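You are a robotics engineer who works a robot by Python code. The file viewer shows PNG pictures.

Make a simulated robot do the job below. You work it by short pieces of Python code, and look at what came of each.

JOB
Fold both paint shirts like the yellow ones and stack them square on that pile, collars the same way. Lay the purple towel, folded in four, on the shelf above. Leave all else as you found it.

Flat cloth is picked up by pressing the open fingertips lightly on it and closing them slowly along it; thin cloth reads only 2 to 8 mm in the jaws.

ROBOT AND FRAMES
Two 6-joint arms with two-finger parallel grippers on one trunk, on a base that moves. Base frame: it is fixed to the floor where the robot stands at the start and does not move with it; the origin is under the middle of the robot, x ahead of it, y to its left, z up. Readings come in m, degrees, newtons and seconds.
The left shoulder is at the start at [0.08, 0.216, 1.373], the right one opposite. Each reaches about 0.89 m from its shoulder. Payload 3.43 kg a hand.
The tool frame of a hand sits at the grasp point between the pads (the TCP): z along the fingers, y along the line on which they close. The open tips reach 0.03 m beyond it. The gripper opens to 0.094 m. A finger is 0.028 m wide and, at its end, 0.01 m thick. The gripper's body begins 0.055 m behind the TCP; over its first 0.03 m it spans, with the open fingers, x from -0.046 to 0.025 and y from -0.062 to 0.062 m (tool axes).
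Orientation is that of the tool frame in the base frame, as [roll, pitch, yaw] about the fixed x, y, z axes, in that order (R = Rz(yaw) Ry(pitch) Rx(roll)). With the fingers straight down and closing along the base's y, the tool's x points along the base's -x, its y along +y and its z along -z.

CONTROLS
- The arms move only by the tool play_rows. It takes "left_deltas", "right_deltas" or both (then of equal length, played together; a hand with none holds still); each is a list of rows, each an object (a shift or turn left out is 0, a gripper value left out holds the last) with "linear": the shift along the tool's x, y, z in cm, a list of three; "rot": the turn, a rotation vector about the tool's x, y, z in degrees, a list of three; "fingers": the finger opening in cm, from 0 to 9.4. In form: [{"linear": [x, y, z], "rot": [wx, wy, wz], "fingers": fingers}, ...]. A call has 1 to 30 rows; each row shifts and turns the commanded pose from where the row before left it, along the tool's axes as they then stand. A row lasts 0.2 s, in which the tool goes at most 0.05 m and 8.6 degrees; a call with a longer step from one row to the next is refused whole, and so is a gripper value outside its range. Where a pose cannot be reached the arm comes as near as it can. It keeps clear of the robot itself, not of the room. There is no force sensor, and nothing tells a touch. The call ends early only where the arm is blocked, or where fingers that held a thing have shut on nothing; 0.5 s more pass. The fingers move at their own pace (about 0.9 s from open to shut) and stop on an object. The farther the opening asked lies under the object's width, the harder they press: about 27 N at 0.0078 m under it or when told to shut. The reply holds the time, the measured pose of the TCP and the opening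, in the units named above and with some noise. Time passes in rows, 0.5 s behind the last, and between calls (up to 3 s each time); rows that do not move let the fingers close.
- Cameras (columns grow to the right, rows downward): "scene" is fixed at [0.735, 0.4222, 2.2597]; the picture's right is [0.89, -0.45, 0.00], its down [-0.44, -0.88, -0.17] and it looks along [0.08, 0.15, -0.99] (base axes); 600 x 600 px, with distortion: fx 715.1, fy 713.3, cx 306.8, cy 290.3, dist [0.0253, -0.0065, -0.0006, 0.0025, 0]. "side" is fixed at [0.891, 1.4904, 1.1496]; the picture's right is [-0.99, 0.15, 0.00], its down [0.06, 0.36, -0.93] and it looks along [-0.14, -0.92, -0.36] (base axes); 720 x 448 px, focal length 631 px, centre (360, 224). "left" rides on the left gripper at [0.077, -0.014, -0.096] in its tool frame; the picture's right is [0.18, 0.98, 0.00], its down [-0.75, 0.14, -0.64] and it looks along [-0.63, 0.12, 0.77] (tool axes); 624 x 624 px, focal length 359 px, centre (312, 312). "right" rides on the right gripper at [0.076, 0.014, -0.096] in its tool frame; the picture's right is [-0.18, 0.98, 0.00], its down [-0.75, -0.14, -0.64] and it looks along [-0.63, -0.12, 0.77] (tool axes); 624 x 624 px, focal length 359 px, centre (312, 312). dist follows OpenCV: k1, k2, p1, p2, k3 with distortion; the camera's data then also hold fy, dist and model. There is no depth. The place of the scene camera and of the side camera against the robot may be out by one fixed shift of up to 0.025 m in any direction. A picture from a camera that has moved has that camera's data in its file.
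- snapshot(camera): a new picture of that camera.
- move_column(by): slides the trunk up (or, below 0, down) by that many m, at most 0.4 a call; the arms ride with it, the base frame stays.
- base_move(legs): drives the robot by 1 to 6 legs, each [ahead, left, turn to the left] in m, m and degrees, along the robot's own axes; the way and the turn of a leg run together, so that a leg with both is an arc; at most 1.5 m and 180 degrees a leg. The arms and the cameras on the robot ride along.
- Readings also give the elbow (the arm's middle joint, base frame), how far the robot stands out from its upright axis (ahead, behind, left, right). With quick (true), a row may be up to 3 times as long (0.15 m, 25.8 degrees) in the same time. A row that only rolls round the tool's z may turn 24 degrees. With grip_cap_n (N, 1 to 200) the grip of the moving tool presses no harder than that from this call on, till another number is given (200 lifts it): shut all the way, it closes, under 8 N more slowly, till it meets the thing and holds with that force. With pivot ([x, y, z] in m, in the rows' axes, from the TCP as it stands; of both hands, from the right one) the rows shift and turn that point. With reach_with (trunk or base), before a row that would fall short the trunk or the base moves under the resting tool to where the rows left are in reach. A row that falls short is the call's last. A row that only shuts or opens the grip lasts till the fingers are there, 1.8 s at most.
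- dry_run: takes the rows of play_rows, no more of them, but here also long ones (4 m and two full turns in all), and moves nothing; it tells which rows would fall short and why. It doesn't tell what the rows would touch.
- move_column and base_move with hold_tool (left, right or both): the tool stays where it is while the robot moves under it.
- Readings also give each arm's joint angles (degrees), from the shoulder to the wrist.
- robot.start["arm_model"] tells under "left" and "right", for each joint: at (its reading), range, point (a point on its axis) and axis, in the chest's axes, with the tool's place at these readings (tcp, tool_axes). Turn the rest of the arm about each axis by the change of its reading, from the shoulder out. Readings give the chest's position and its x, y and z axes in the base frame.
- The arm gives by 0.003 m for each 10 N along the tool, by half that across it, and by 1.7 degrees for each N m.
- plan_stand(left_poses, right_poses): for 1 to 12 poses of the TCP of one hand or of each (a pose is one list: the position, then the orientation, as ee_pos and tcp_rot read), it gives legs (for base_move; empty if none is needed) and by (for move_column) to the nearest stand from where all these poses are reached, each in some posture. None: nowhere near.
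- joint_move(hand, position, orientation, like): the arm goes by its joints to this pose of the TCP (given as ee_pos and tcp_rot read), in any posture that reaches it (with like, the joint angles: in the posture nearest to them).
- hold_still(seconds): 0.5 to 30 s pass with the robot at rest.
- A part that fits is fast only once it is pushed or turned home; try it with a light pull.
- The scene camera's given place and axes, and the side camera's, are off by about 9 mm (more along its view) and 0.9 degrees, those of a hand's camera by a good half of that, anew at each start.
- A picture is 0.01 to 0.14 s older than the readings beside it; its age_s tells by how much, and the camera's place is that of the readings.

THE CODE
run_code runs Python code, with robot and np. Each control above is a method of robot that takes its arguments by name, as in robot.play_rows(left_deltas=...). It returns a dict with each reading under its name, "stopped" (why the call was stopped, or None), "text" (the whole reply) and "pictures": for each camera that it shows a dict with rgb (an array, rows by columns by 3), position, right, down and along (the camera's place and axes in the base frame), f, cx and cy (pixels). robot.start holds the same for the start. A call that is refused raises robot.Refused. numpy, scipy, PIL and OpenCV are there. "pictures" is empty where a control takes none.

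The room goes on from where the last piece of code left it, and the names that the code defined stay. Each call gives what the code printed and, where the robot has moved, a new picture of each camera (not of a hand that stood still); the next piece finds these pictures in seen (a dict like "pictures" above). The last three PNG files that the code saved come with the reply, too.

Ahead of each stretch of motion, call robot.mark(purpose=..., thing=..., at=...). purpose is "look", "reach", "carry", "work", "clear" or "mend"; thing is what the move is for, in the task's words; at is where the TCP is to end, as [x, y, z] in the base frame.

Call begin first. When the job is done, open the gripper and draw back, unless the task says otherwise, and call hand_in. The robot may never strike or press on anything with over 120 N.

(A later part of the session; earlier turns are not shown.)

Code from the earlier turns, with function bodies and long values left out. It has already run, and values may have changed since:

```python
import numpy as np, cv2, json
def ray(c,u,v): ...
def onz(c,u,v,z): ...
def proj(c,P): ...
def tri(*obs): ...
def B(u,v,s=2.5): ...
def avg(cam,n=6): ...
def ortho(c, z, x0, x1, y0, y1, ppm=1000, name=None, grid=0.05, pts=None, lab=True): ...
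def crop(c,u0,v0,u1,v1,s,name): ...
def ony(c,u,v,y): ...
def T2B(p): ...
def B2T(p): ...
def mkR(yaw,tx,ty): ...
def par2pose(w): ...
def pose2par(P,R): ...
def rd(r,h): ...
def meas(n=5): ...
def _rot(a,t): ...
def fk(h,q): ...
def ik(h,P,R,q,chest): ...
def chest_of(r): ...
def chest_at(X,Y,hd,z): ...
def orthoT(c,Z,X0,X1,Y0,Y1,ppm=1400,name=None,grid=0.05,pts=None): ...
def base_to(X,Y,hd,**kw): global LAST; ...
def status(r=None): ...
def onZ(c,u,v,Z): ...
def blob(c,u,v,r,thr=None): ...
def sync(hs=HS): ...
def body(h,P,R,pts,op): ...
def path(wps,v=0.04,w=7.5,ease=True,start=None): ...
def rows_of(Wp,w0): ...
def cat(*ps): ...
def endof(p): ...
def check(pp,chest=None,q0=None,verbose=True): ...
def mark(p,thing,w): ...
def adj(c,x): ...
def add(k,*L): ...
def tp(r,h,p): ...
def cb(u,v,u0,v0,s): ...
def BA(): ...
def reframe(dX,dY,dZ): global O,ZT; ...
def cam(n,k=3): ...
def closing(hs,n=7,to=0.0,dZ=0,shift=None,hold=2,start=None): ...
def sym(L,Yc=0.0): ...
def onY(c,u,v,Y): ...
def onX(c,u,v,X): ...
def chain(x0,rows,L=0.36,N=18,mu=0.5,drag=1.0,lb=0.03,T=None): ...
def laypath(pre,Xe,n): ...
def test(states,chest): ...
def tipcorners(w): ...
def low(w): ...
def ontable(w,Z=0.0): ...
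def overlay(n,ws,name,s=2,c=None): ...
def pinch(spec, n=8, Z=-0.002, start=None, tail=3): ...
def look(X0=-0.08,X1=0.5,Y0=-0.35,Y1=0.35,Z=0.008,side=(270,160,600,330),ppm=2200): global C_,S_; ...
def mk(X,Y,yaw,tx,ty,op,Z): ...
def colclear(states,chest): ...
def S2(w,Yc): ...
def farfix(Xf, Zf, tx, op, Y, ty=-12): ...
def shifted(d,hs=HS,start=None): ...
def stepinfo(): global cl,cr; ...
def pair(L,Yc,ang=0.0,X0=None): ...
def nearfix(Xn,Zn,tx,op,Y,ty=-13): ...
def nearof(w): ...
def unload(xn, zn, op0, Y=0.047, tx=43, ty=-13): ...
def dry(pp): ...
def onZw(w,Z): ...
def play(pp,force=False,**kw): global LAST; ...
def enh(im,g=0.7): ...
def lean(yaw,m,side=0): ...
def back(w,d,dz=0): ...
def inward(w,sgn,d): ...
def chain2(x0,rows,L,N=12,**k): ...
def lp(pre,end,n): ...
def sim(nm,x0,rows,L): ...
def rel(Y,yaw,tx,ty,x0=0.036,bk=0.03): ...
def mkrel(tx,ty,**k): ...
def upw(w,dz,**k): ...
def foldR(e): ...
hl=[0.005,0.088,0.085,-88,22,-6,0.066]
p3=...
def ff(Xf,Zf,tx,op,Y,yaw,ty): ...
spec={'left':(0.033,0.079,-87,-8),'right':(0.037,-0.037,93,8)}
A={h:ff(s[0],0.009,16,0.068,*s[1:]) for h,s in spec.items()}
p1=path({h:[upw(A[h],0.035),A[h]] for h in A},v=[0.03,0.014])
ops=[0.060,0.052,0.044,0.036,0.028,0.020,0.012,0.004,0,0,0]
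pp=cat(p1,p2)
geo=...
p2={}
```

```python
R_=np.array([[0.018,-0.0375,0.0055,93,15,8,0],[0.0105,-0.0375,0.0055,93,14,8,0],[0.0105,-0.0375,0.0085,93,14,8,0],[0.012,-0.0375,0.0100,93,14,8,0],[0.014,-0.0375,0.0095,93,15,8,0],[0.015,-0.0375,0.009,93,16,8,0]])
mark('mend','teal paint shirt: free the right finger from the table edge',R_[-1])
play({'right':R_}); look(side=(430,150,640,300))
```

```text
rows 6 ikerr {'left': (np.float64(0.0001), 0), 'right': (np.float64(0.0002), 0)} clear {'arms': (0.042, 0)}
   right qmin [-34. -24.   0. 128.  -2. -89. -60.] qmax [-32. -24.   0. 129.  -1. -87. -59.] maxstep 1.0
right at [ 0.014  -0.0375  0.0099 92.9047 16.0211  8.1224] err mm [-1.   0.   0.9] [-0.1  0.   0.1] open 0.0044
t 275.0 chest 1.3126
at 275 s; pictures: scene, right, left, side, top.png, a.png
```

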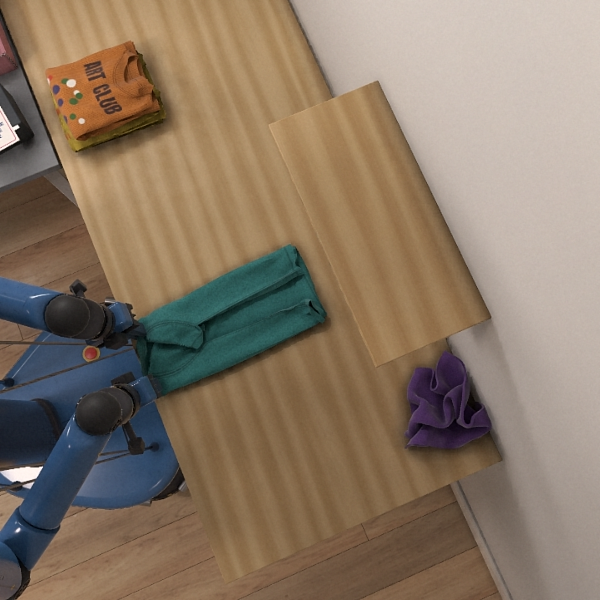

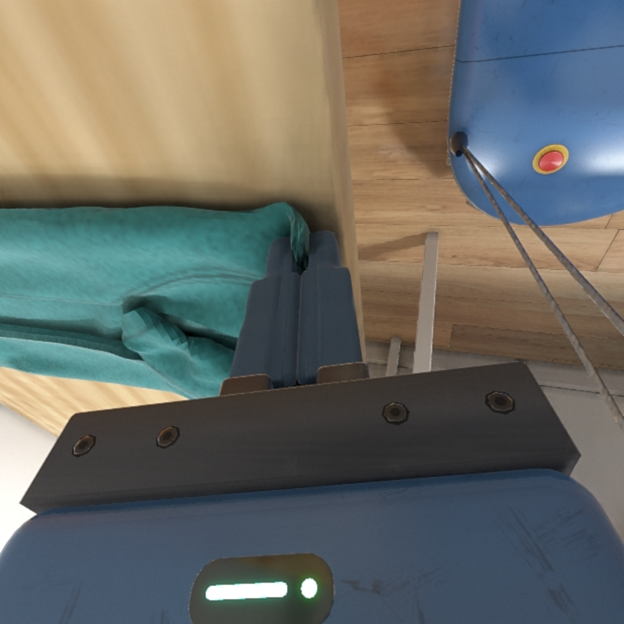

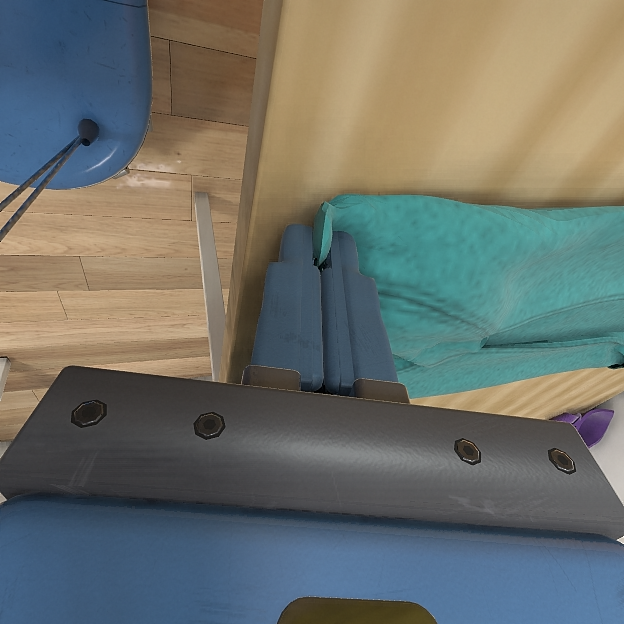

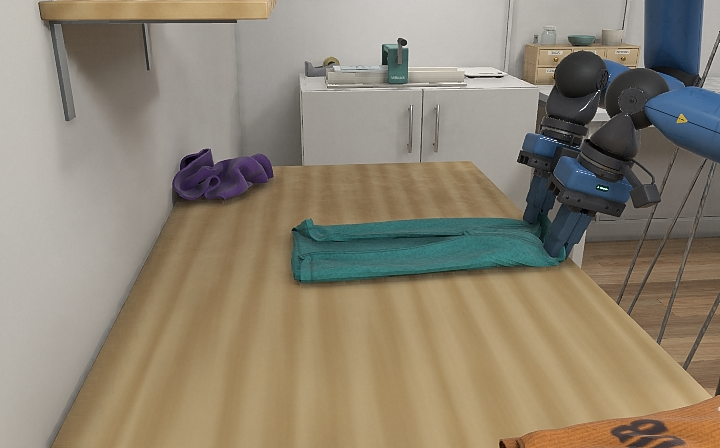

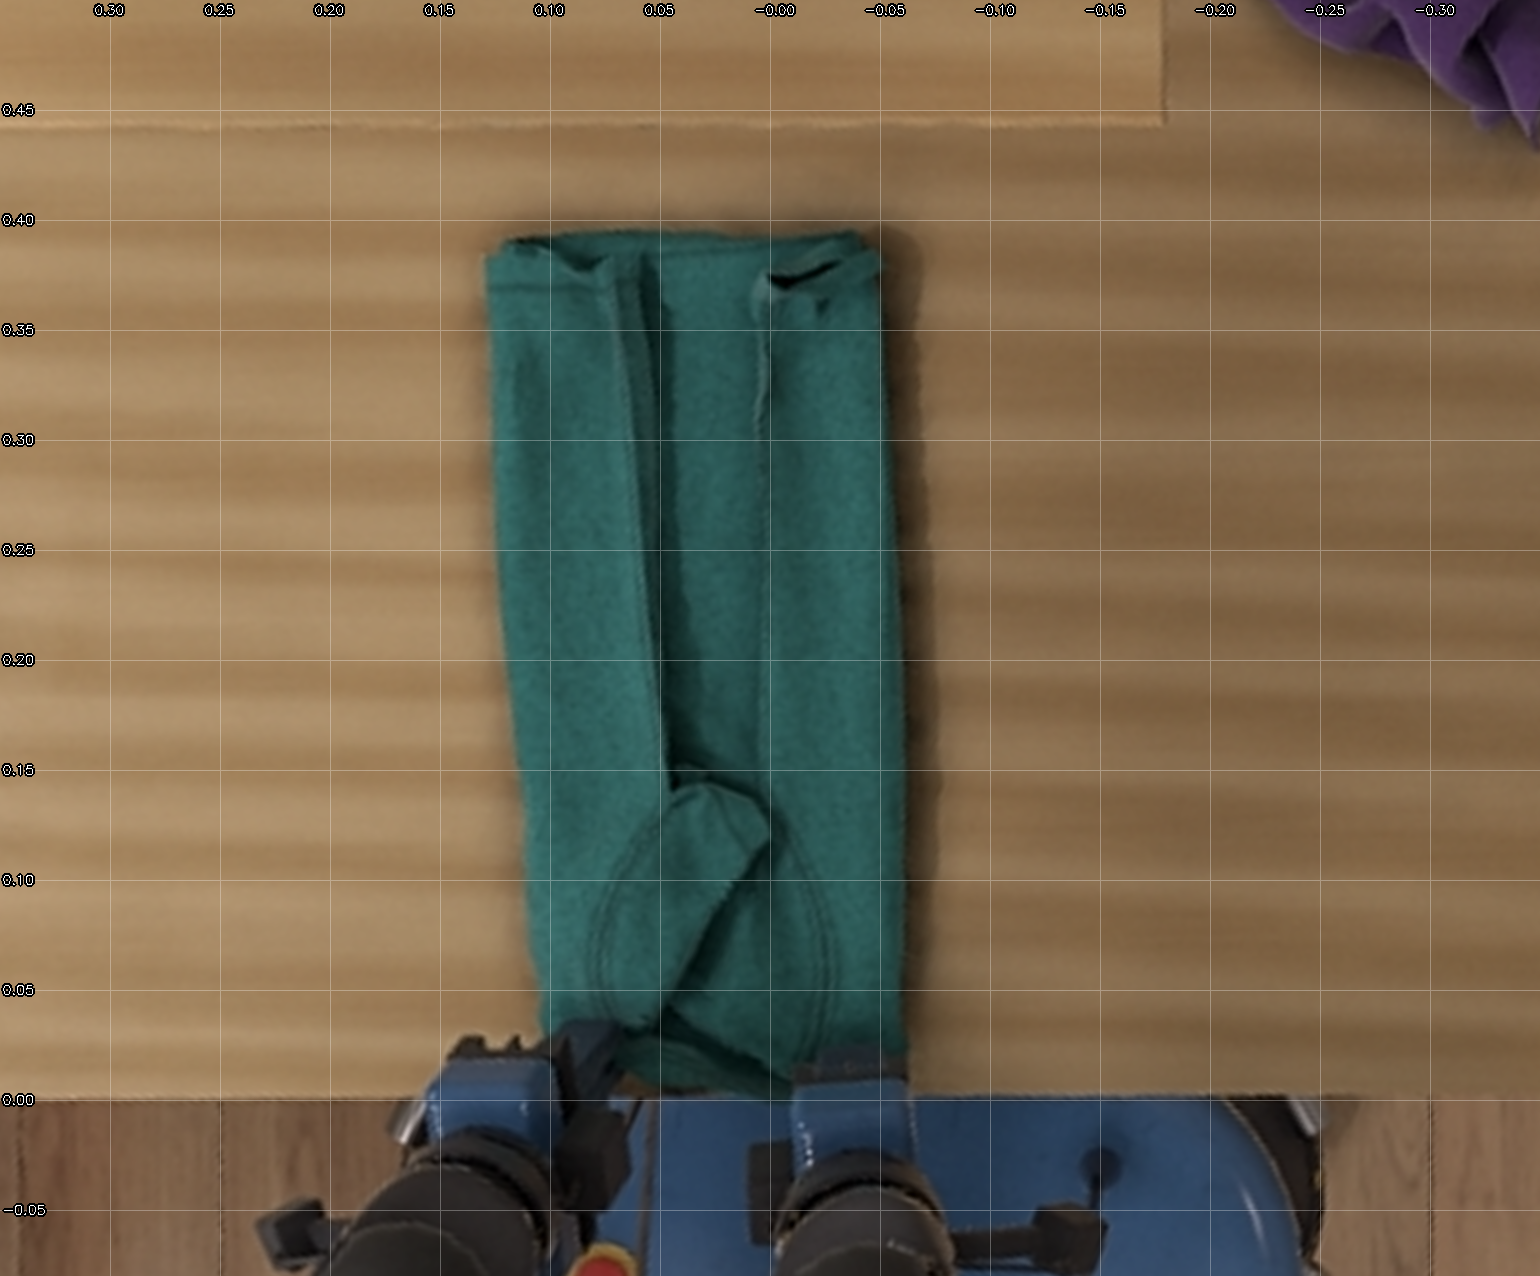

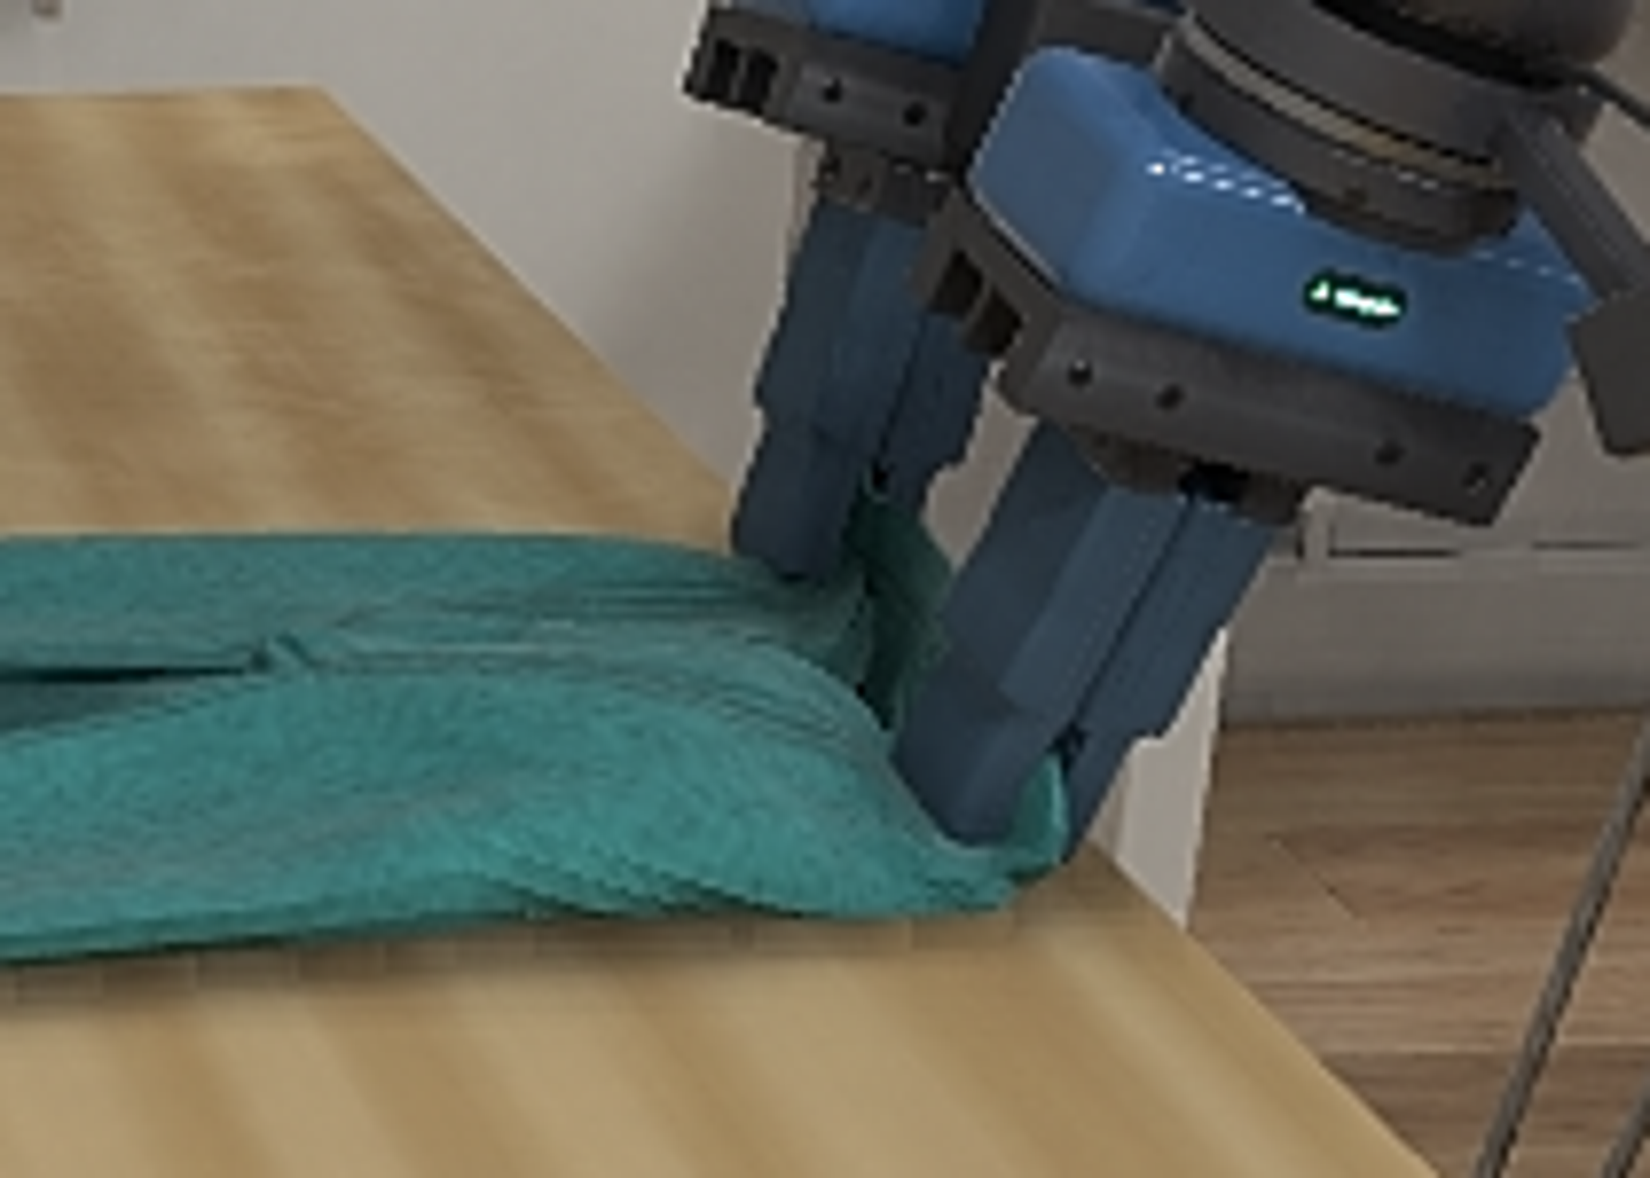

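```python
arc=[(0.036,0.055,22),(0.085,0.118,28),(0.165,0.155,28),(0.25,0.146,19),(0.308,0.098,12),(0.342,0.052,5),(0.3645,0.029,-2)]
L_=[];R_=[]
for x,z,t in arc:
    f=(x-0.02)/0.345; d=0.0045*(1-2*f)
    L_.append([x+d,0.079+0.0185*f,z,-87,t,-8,0]); R_.append([x-d,-0.0375+0.0185*f,z,93,t,8,0])
p3=path({'left':L_,'right':R_},v=[0.03,0.035,0.035,0.035,0.035,0.03,0.02])
check(p3); print(dry(p3)['text'][:300])
```

```text
rows 16 ikerr {'left': (np.float64(0.0002), 0), 'right': (np.float64(0.0001), 14)} clear {'shelf': (0.03, 'right', 15), 'arms': (0.041, 6)}
   left qmin [ -40.  -21.    0.   46.  -10. -108.  -76.] qmax [-12.  44.   0. 138.   8. -88. -49.] maxstep 13.0
   right qmin [ -36.  -25.    0.   43.   -9. -108.  -81.] qmax [-12.  46.   0. 140.   8. -87. -58.] maxstep 14.0
every row is in reach
at 275 s; pictures: scene, side
```

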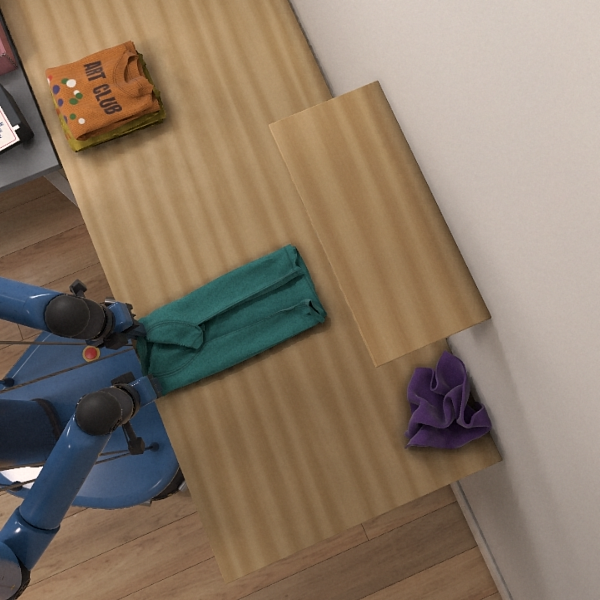

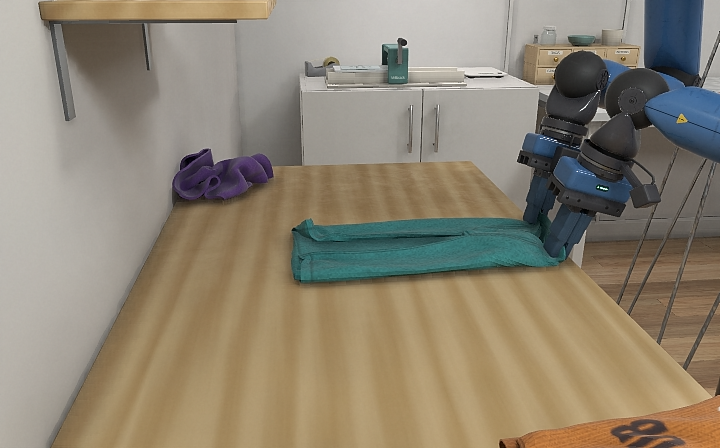

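```python
mark('work','teal paint shirt: fold the collar end over to the hem',L_[-1])
play(p3); look(side=(260,140,500,310))
```

```text
rows 16 ikerr {'left': (np.float64(0.0002), 0), 'right': (np.float64(0.0001), 14)} clear {'shelf': (0.03, 'right', 15), 'arms': (0.041, 6)}
   left qmin [ -40.  -21.    0.   46.  -10. -108.  -76.] qmax [-12.  44.   0. 138.   8. -88. -49.] maxstep 13.0
   right qmin [ -36.  -25.    0.   43.   -9. -108.  -81.] qmax [-12.  46.   0. 140.   8. -87. -58.] maxstep 14.0
left at [  0.361    0.0966   0.0298 -86.8     -1.7475  -7.9118] err mm [ 1.  -0.9  0.8] [0.2 0.3 0.1] open 0.0046
right at [ 0.3689 -0.0195  0.0298 93.1491 -1.8336  8.0122] err mm [-0.1 -0.5  0.8] [0.1 0.2 0. ] open 0.0042
t 278.7 chest 1.3125
at 279 s; pictures: scene, right, left, side, top.png, a.png
```

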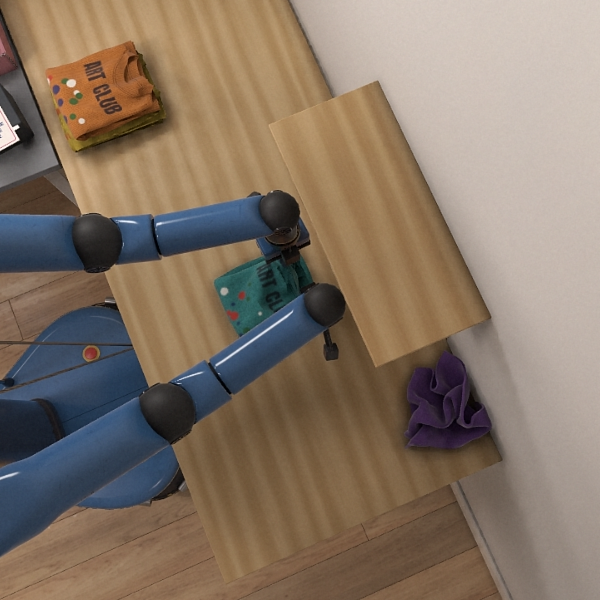

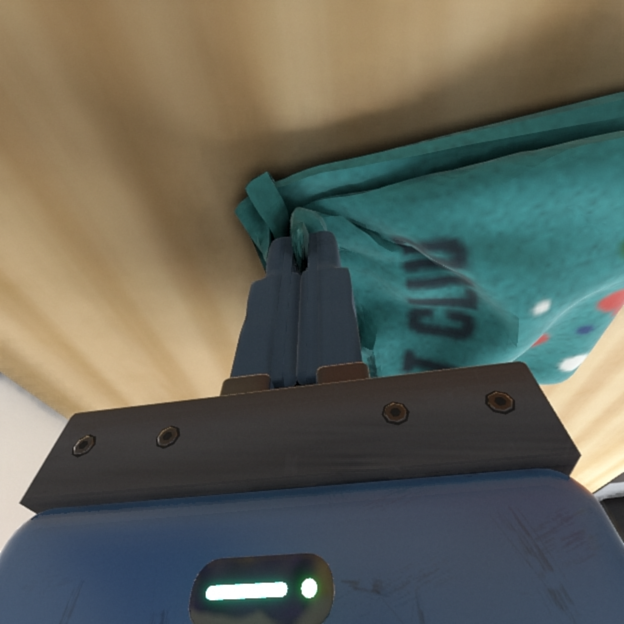

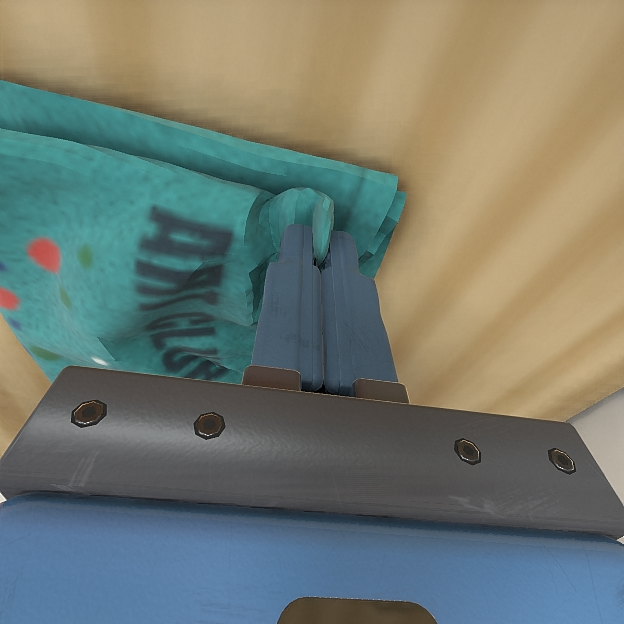

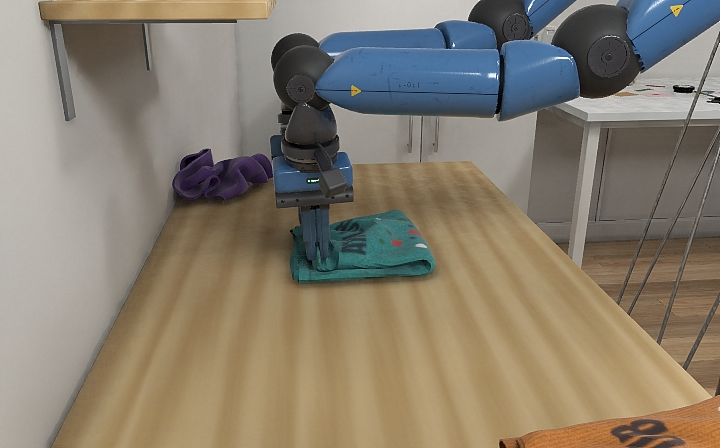

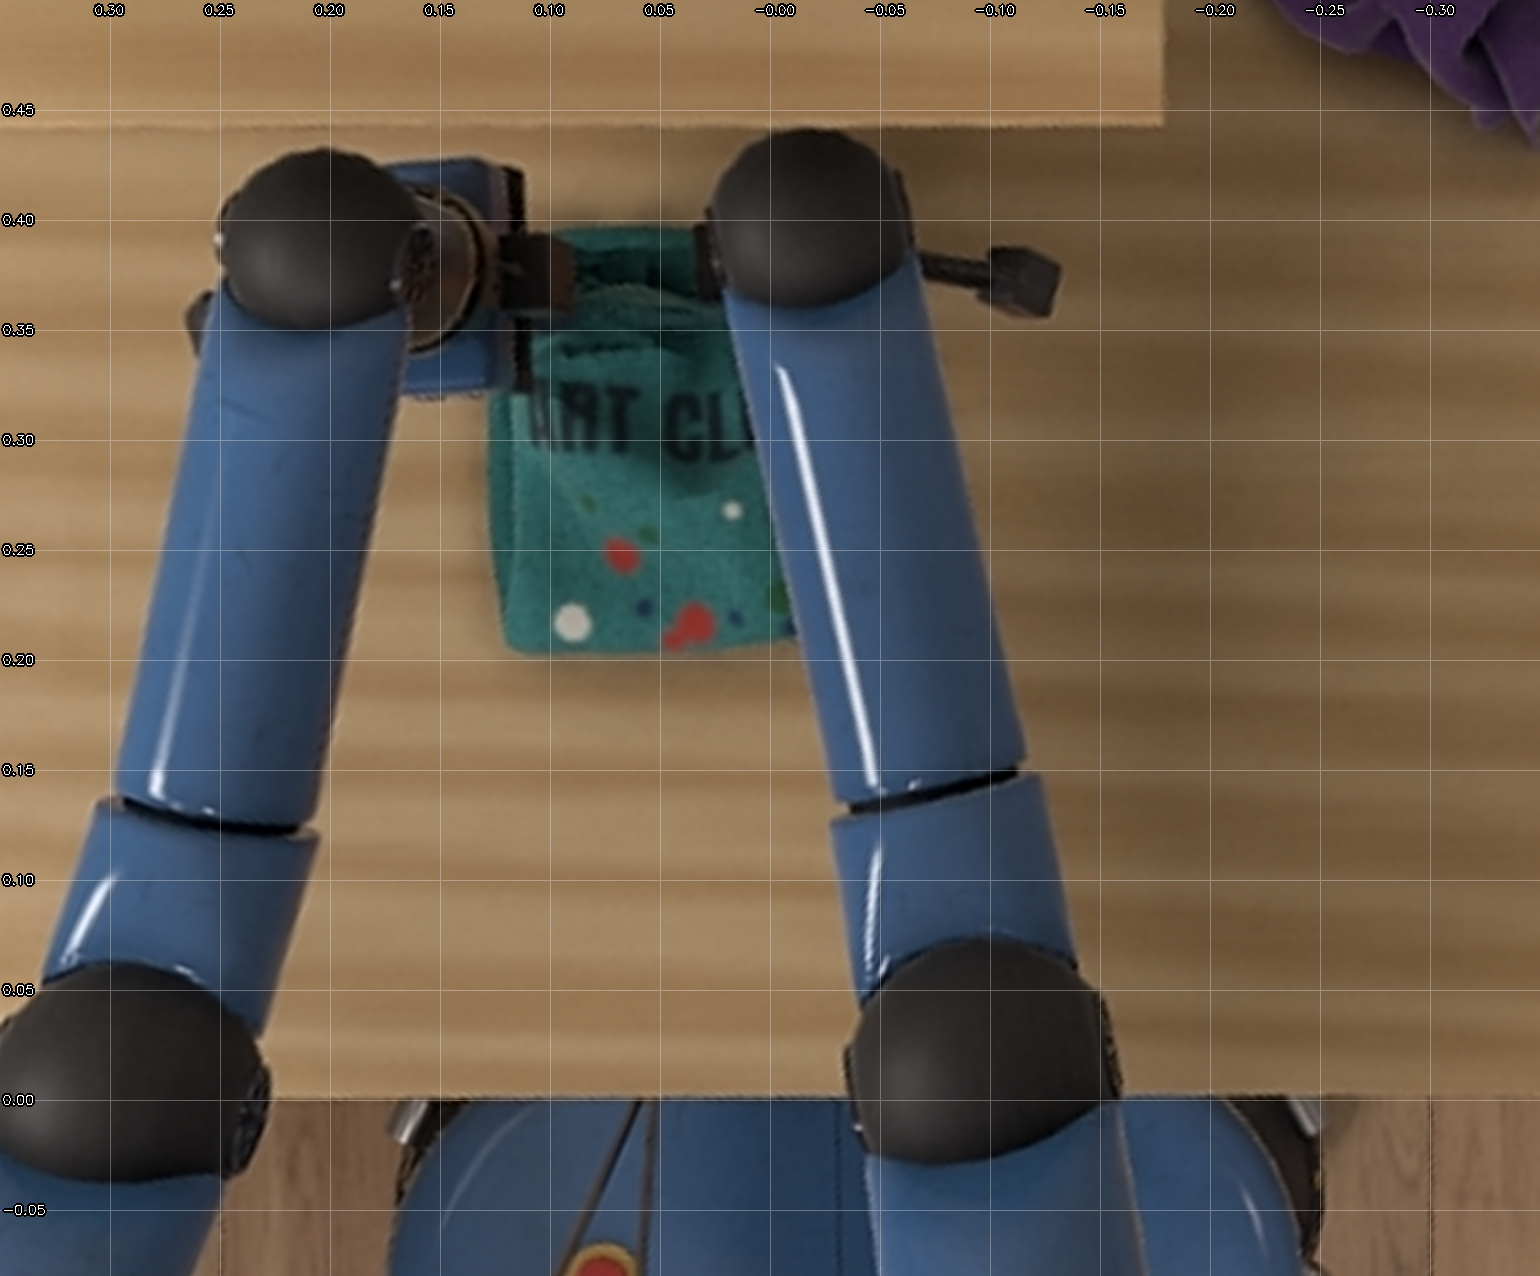

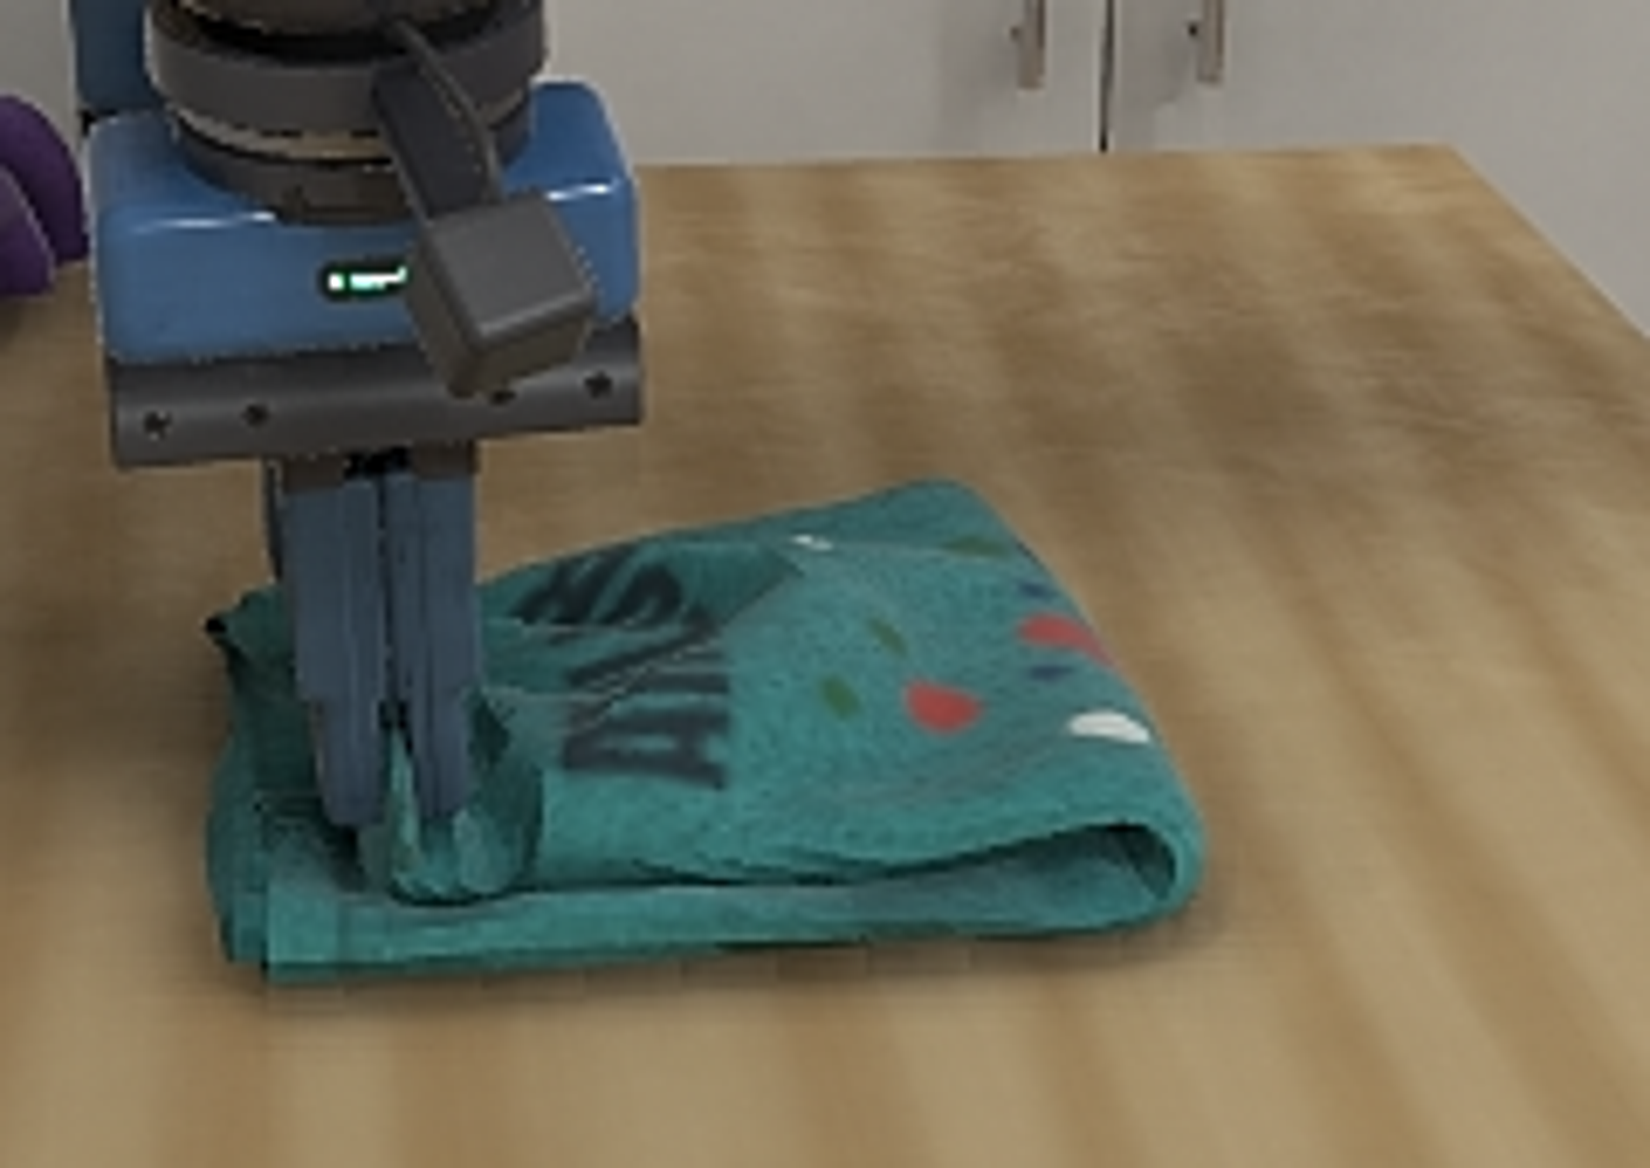

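```python
def relc(x,y,yaw,ty):
    a=ontable(np.array([x+0.009,y,0,yaw,2,ty,0.024]),0.0235)
    b=ontable(np.array([x+0.032,y,0,yaw,9,ty,0.028]),0.0225)
    c=ontable(np.array([x+0.056,y,0,yaw,17,ty,0.028]),0.0235)
    d=np.array([x+0.048,y,0.062,yaw,19,ty,0.035])
    return [a,b,c,d]
La=relc(0.360,0.0975,-87,-8); Ra=relc(0.367,-0.019,93,8)
p1=path({'left':La[:3],'right':Ra[:3]},v=[0.005,0.011,0.012])
hl=[0.217,0.083,0.062,-87.5,3,-12,0.075]; hr=[0.221,-0.017,0.062,92.5,3,12,0.075]
p2=path({'left':[La[3],[0.33,0.092,0.085,-87,13,-10,0.055],hl],'right':[Ra[3],[0.335,-0.018,0.085,93,13,10,0.055],hr]},v=0.04,start=endof(p1))
pp=cat(p1,p2); check(pp); print(dry(pp)['text'][:300])
```

```text
rows 15 ikerr {'left': (np.float64(0.0002), 2), 'right': (np.float64(0.0002), 1)} clear {'shelf': (0.032, 'right', 0), 'arms': (0.041, 14)}
   left qmin [ -16.   15.    0.   47.    4. -108.  -76.] qmax [-12.  43.   0.  99.  11. -75. -68.] maxstep 10.0
   right qmin [ -15.   15.    0.   44.    3. -108.  -81.] qmax [-12.  45.   0.  99.  11. -74. -73.] maxstep 10.0
every row is in reach
at 279 s; pictures: scene, side
```

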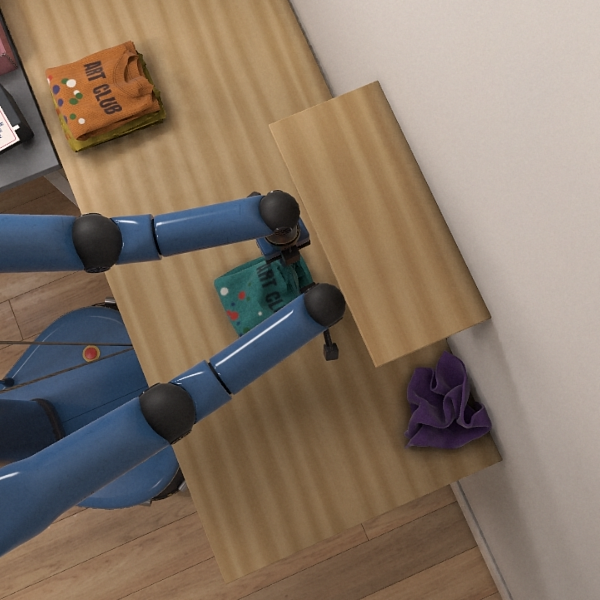

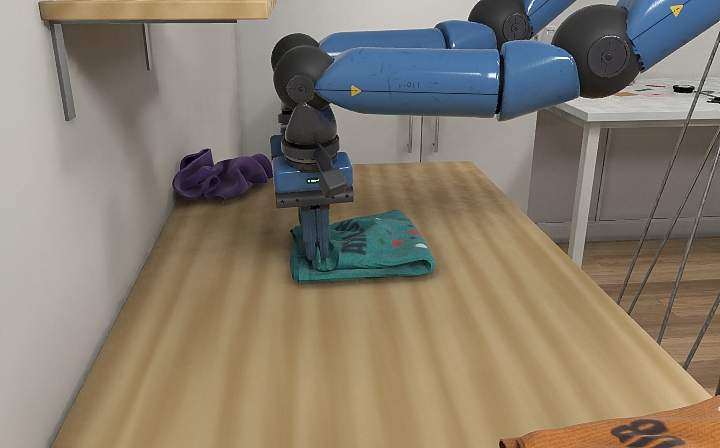

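```python
mark('clear','teal paint shirt: let the collar go and brush it flat',La[2])
play(p1)
mark('reach','teal paint shirt: the folded edge',hl)
play(p2); look(side=(260,140,500,310))
```

```text
rows 8 ikerr {'left': (np.float64(0.0002), 2), 'right': (np.float64(0.0002), 1)} clear {'shelf': (0.032, 'right', 0), 'arms': (0.042, 2)}
   left qmin [-13.  39.   0.  47.   4. -90. -76.] qmax [-12.  43.   0.  54.   8. -75. -75.] maxstep 3.0
   right qmin [-12.  40.   0.  44.   4. -89. -81.] qmax [-12.  45.   0.  52.   8. -74. -80.] maxstep 3.0
left at [  0.4168   0.0969   0.0322 -86.9706  17.0131  -7.9356] err mm [ 0.8 -0.6  0.2] [0.  0.  0.1] open 0.0269
right at [ 0.4226 -0.0194  0.0316 93.0533 16.7939  8.2163] err mm [-0.4 -0.4 -0.4] [ 0.1 -0.2  0.2] open 0.0281
t 281.0 chest 1.3125
rows 7 ikerr {'left': (np.float64(0.0), 6), 'right': (np.float64(0.0), 6)} clear {'shelf': (0.037, 'right', 0), 'arms': (0.041, 6)}
   left qmin [ -16.   15.    0.   62.    4. -108.  -75.] qmax [-13.  36.   0.  99.  11. -79. -68.] maxstep 10.0
   right qmin [ -15.   15.    0.   60.    3. -108.  -80.] qmax [-13.  37.   0. 100.  11. -78. -73.] maxstep 10.0
left at [  0.2173   0.0823   0.0625 -87.6638   3.1509 -11.9859] err mm [ 0.3 -0.7  0.5] [-0.2  0.2  0. ] open 0.0752
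right at [ 0.2201 -0.0174  0.0621 92.4882  2.9345 11.9459] err mm [-0.9 -0.4  0.1] [-0.  -0.1 -0.1] open 0.0754
t 282.8 chest 1.3126
at 283 s; pictures: scene, right, left, side, top.png, a.png
```

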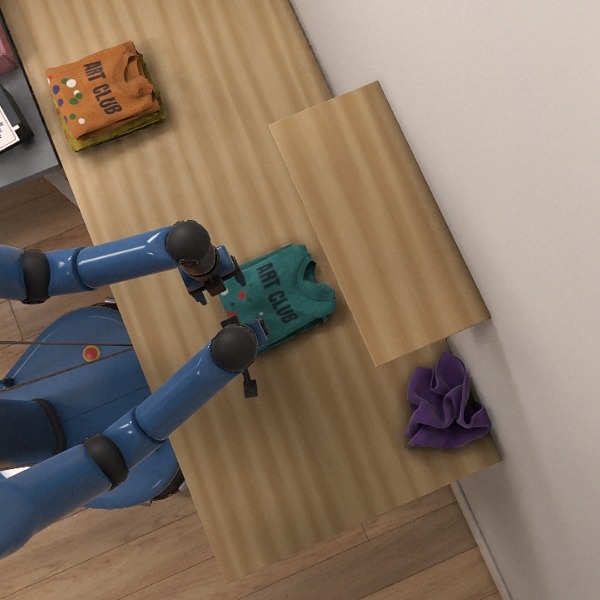

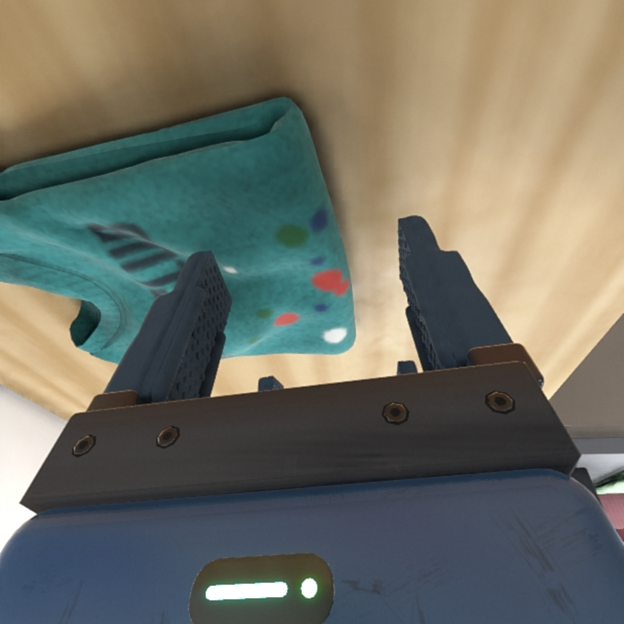

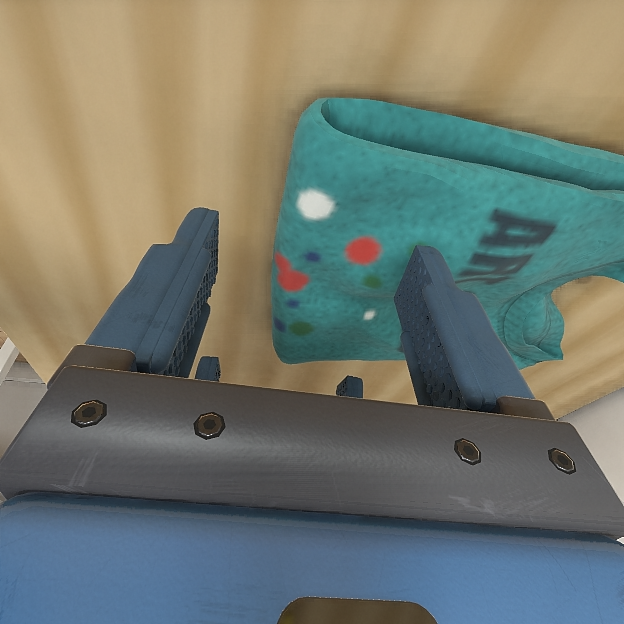

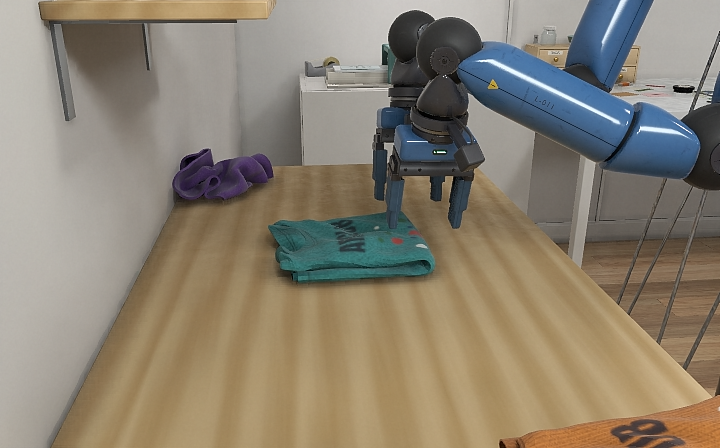

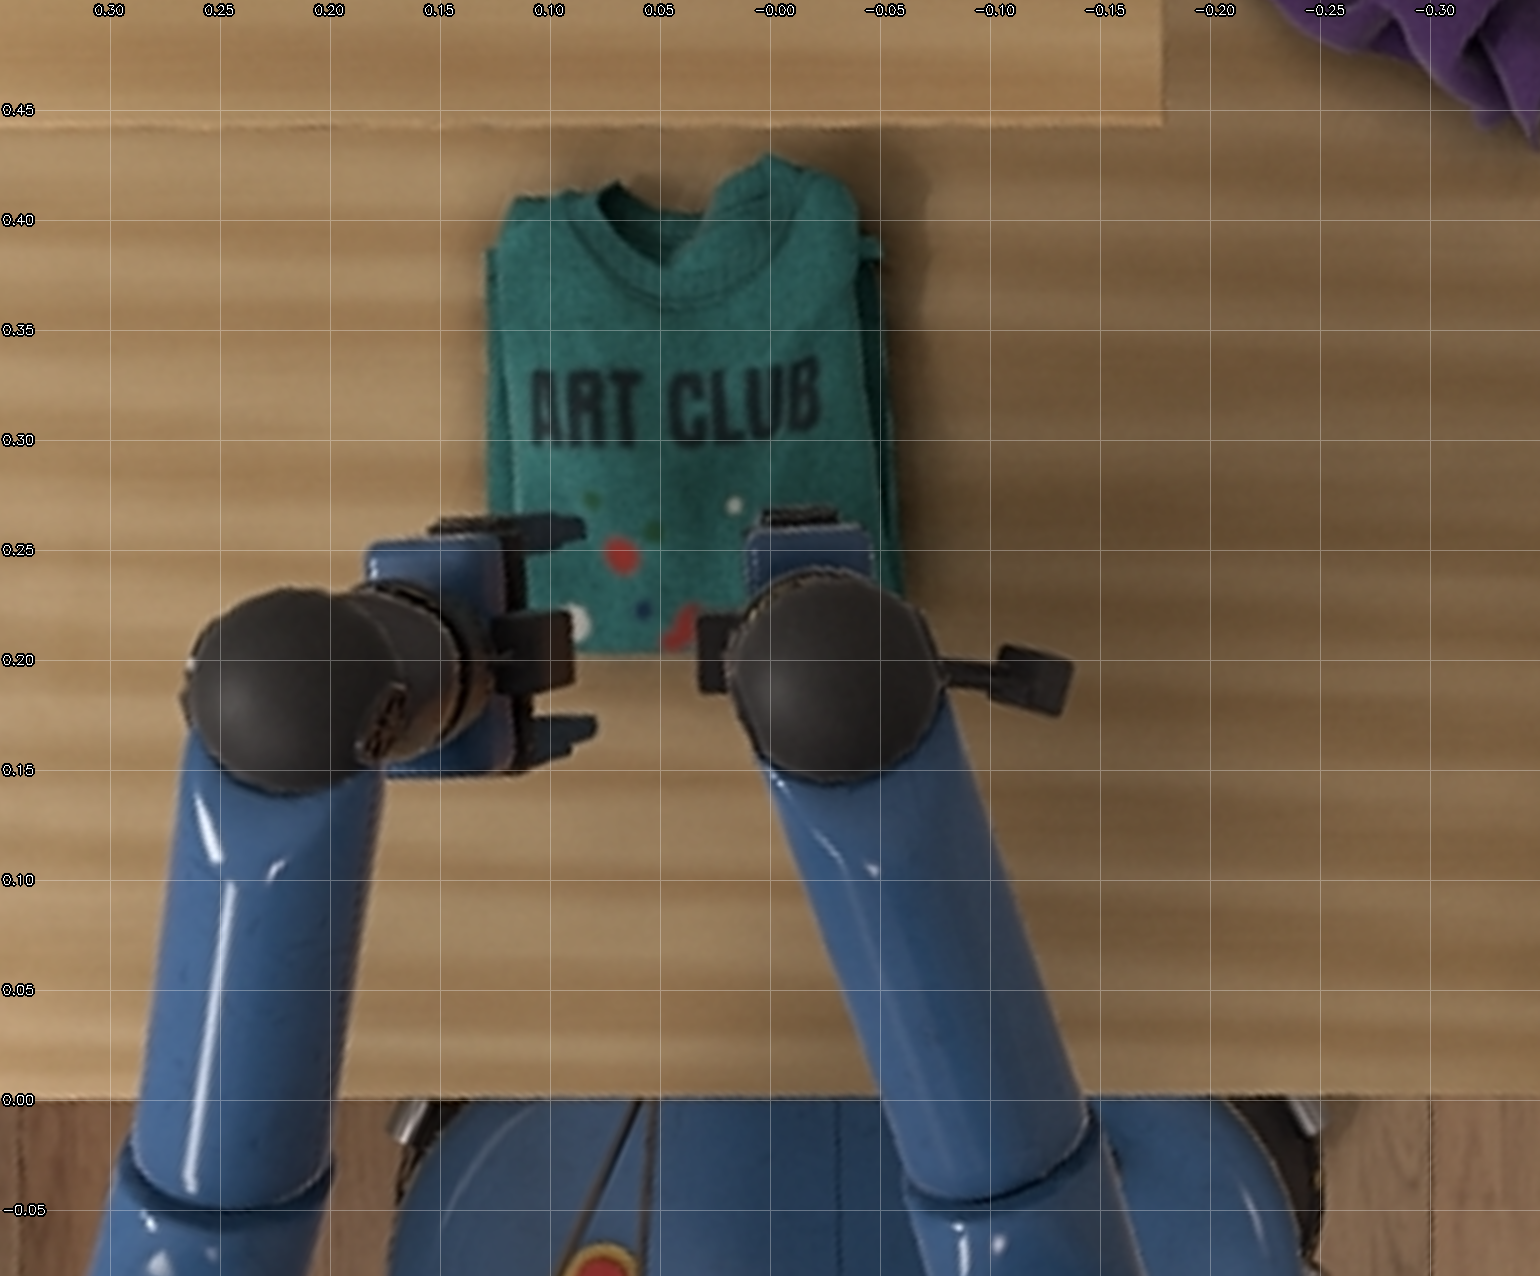

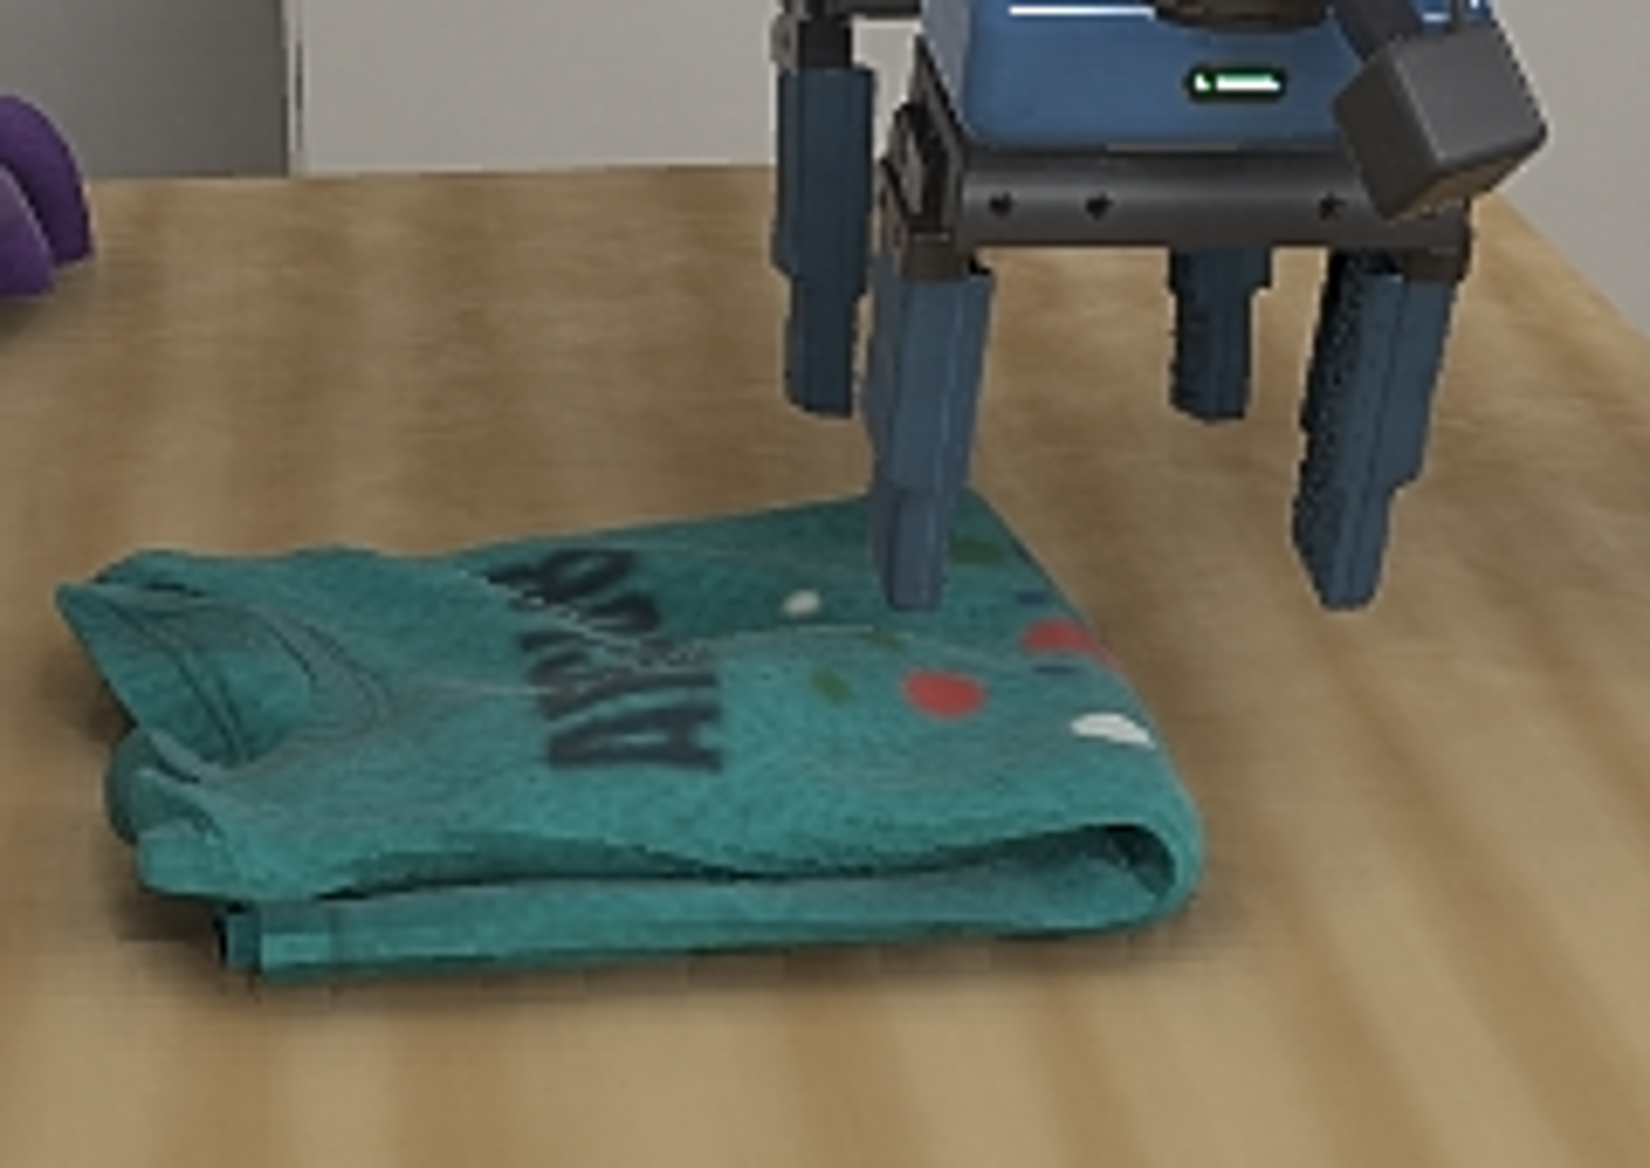

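```python
gl=ontable(ff(0.251,0.01,0,0.075,0.083,-87.5,-12),0.0085); gr=ontable(ff(0.256,0.01,0,0.075,-0.017,92.5,12),0.0085)
p1=path({'left':[upw(gl,0.018),gl],'right':[upw(gr,0.018),gr]},v=[0.025,0.008])
mark('reach','teal paint shirt: the folded edge',gl)
play(p1); look(side=(260,140,500,310))
```

```text
rows 5 ikerr {'left': (np.float64(0.0002), 2), 'right': (np.float64(0.0002), 2)} clear {'arms': (0.041, 0)}
   left qmin [ -16.   15.    0.   91.   12. -107.  -69.] qmax [ -16.   15.    0.   97.   12. -102.  -68.] maxstep 3.0
   right qmin [ -15.   15.    0.   91.   12. -107.  -74.] qmax [ -15.   15.    0.   97.   12. -102.  -73.] maxstep 4.0
left at [  0.2145   0.0819   0.0127 -87.481    0.2232 -11.8016] err mm [ 1.  -1.1  1.1] [0.  0.2 0.2] open 0.0752
right at [ 0.218  -0.017   0.0126 92.6546  0.3252 12.1286] err mm [-0.5 -0.   0.9] [0.2 0.3 0.1] open 0.0752
t 284.1 chest 1.3126
at 284 s; pictures: scene, right, left, side, top.png, a.png
```

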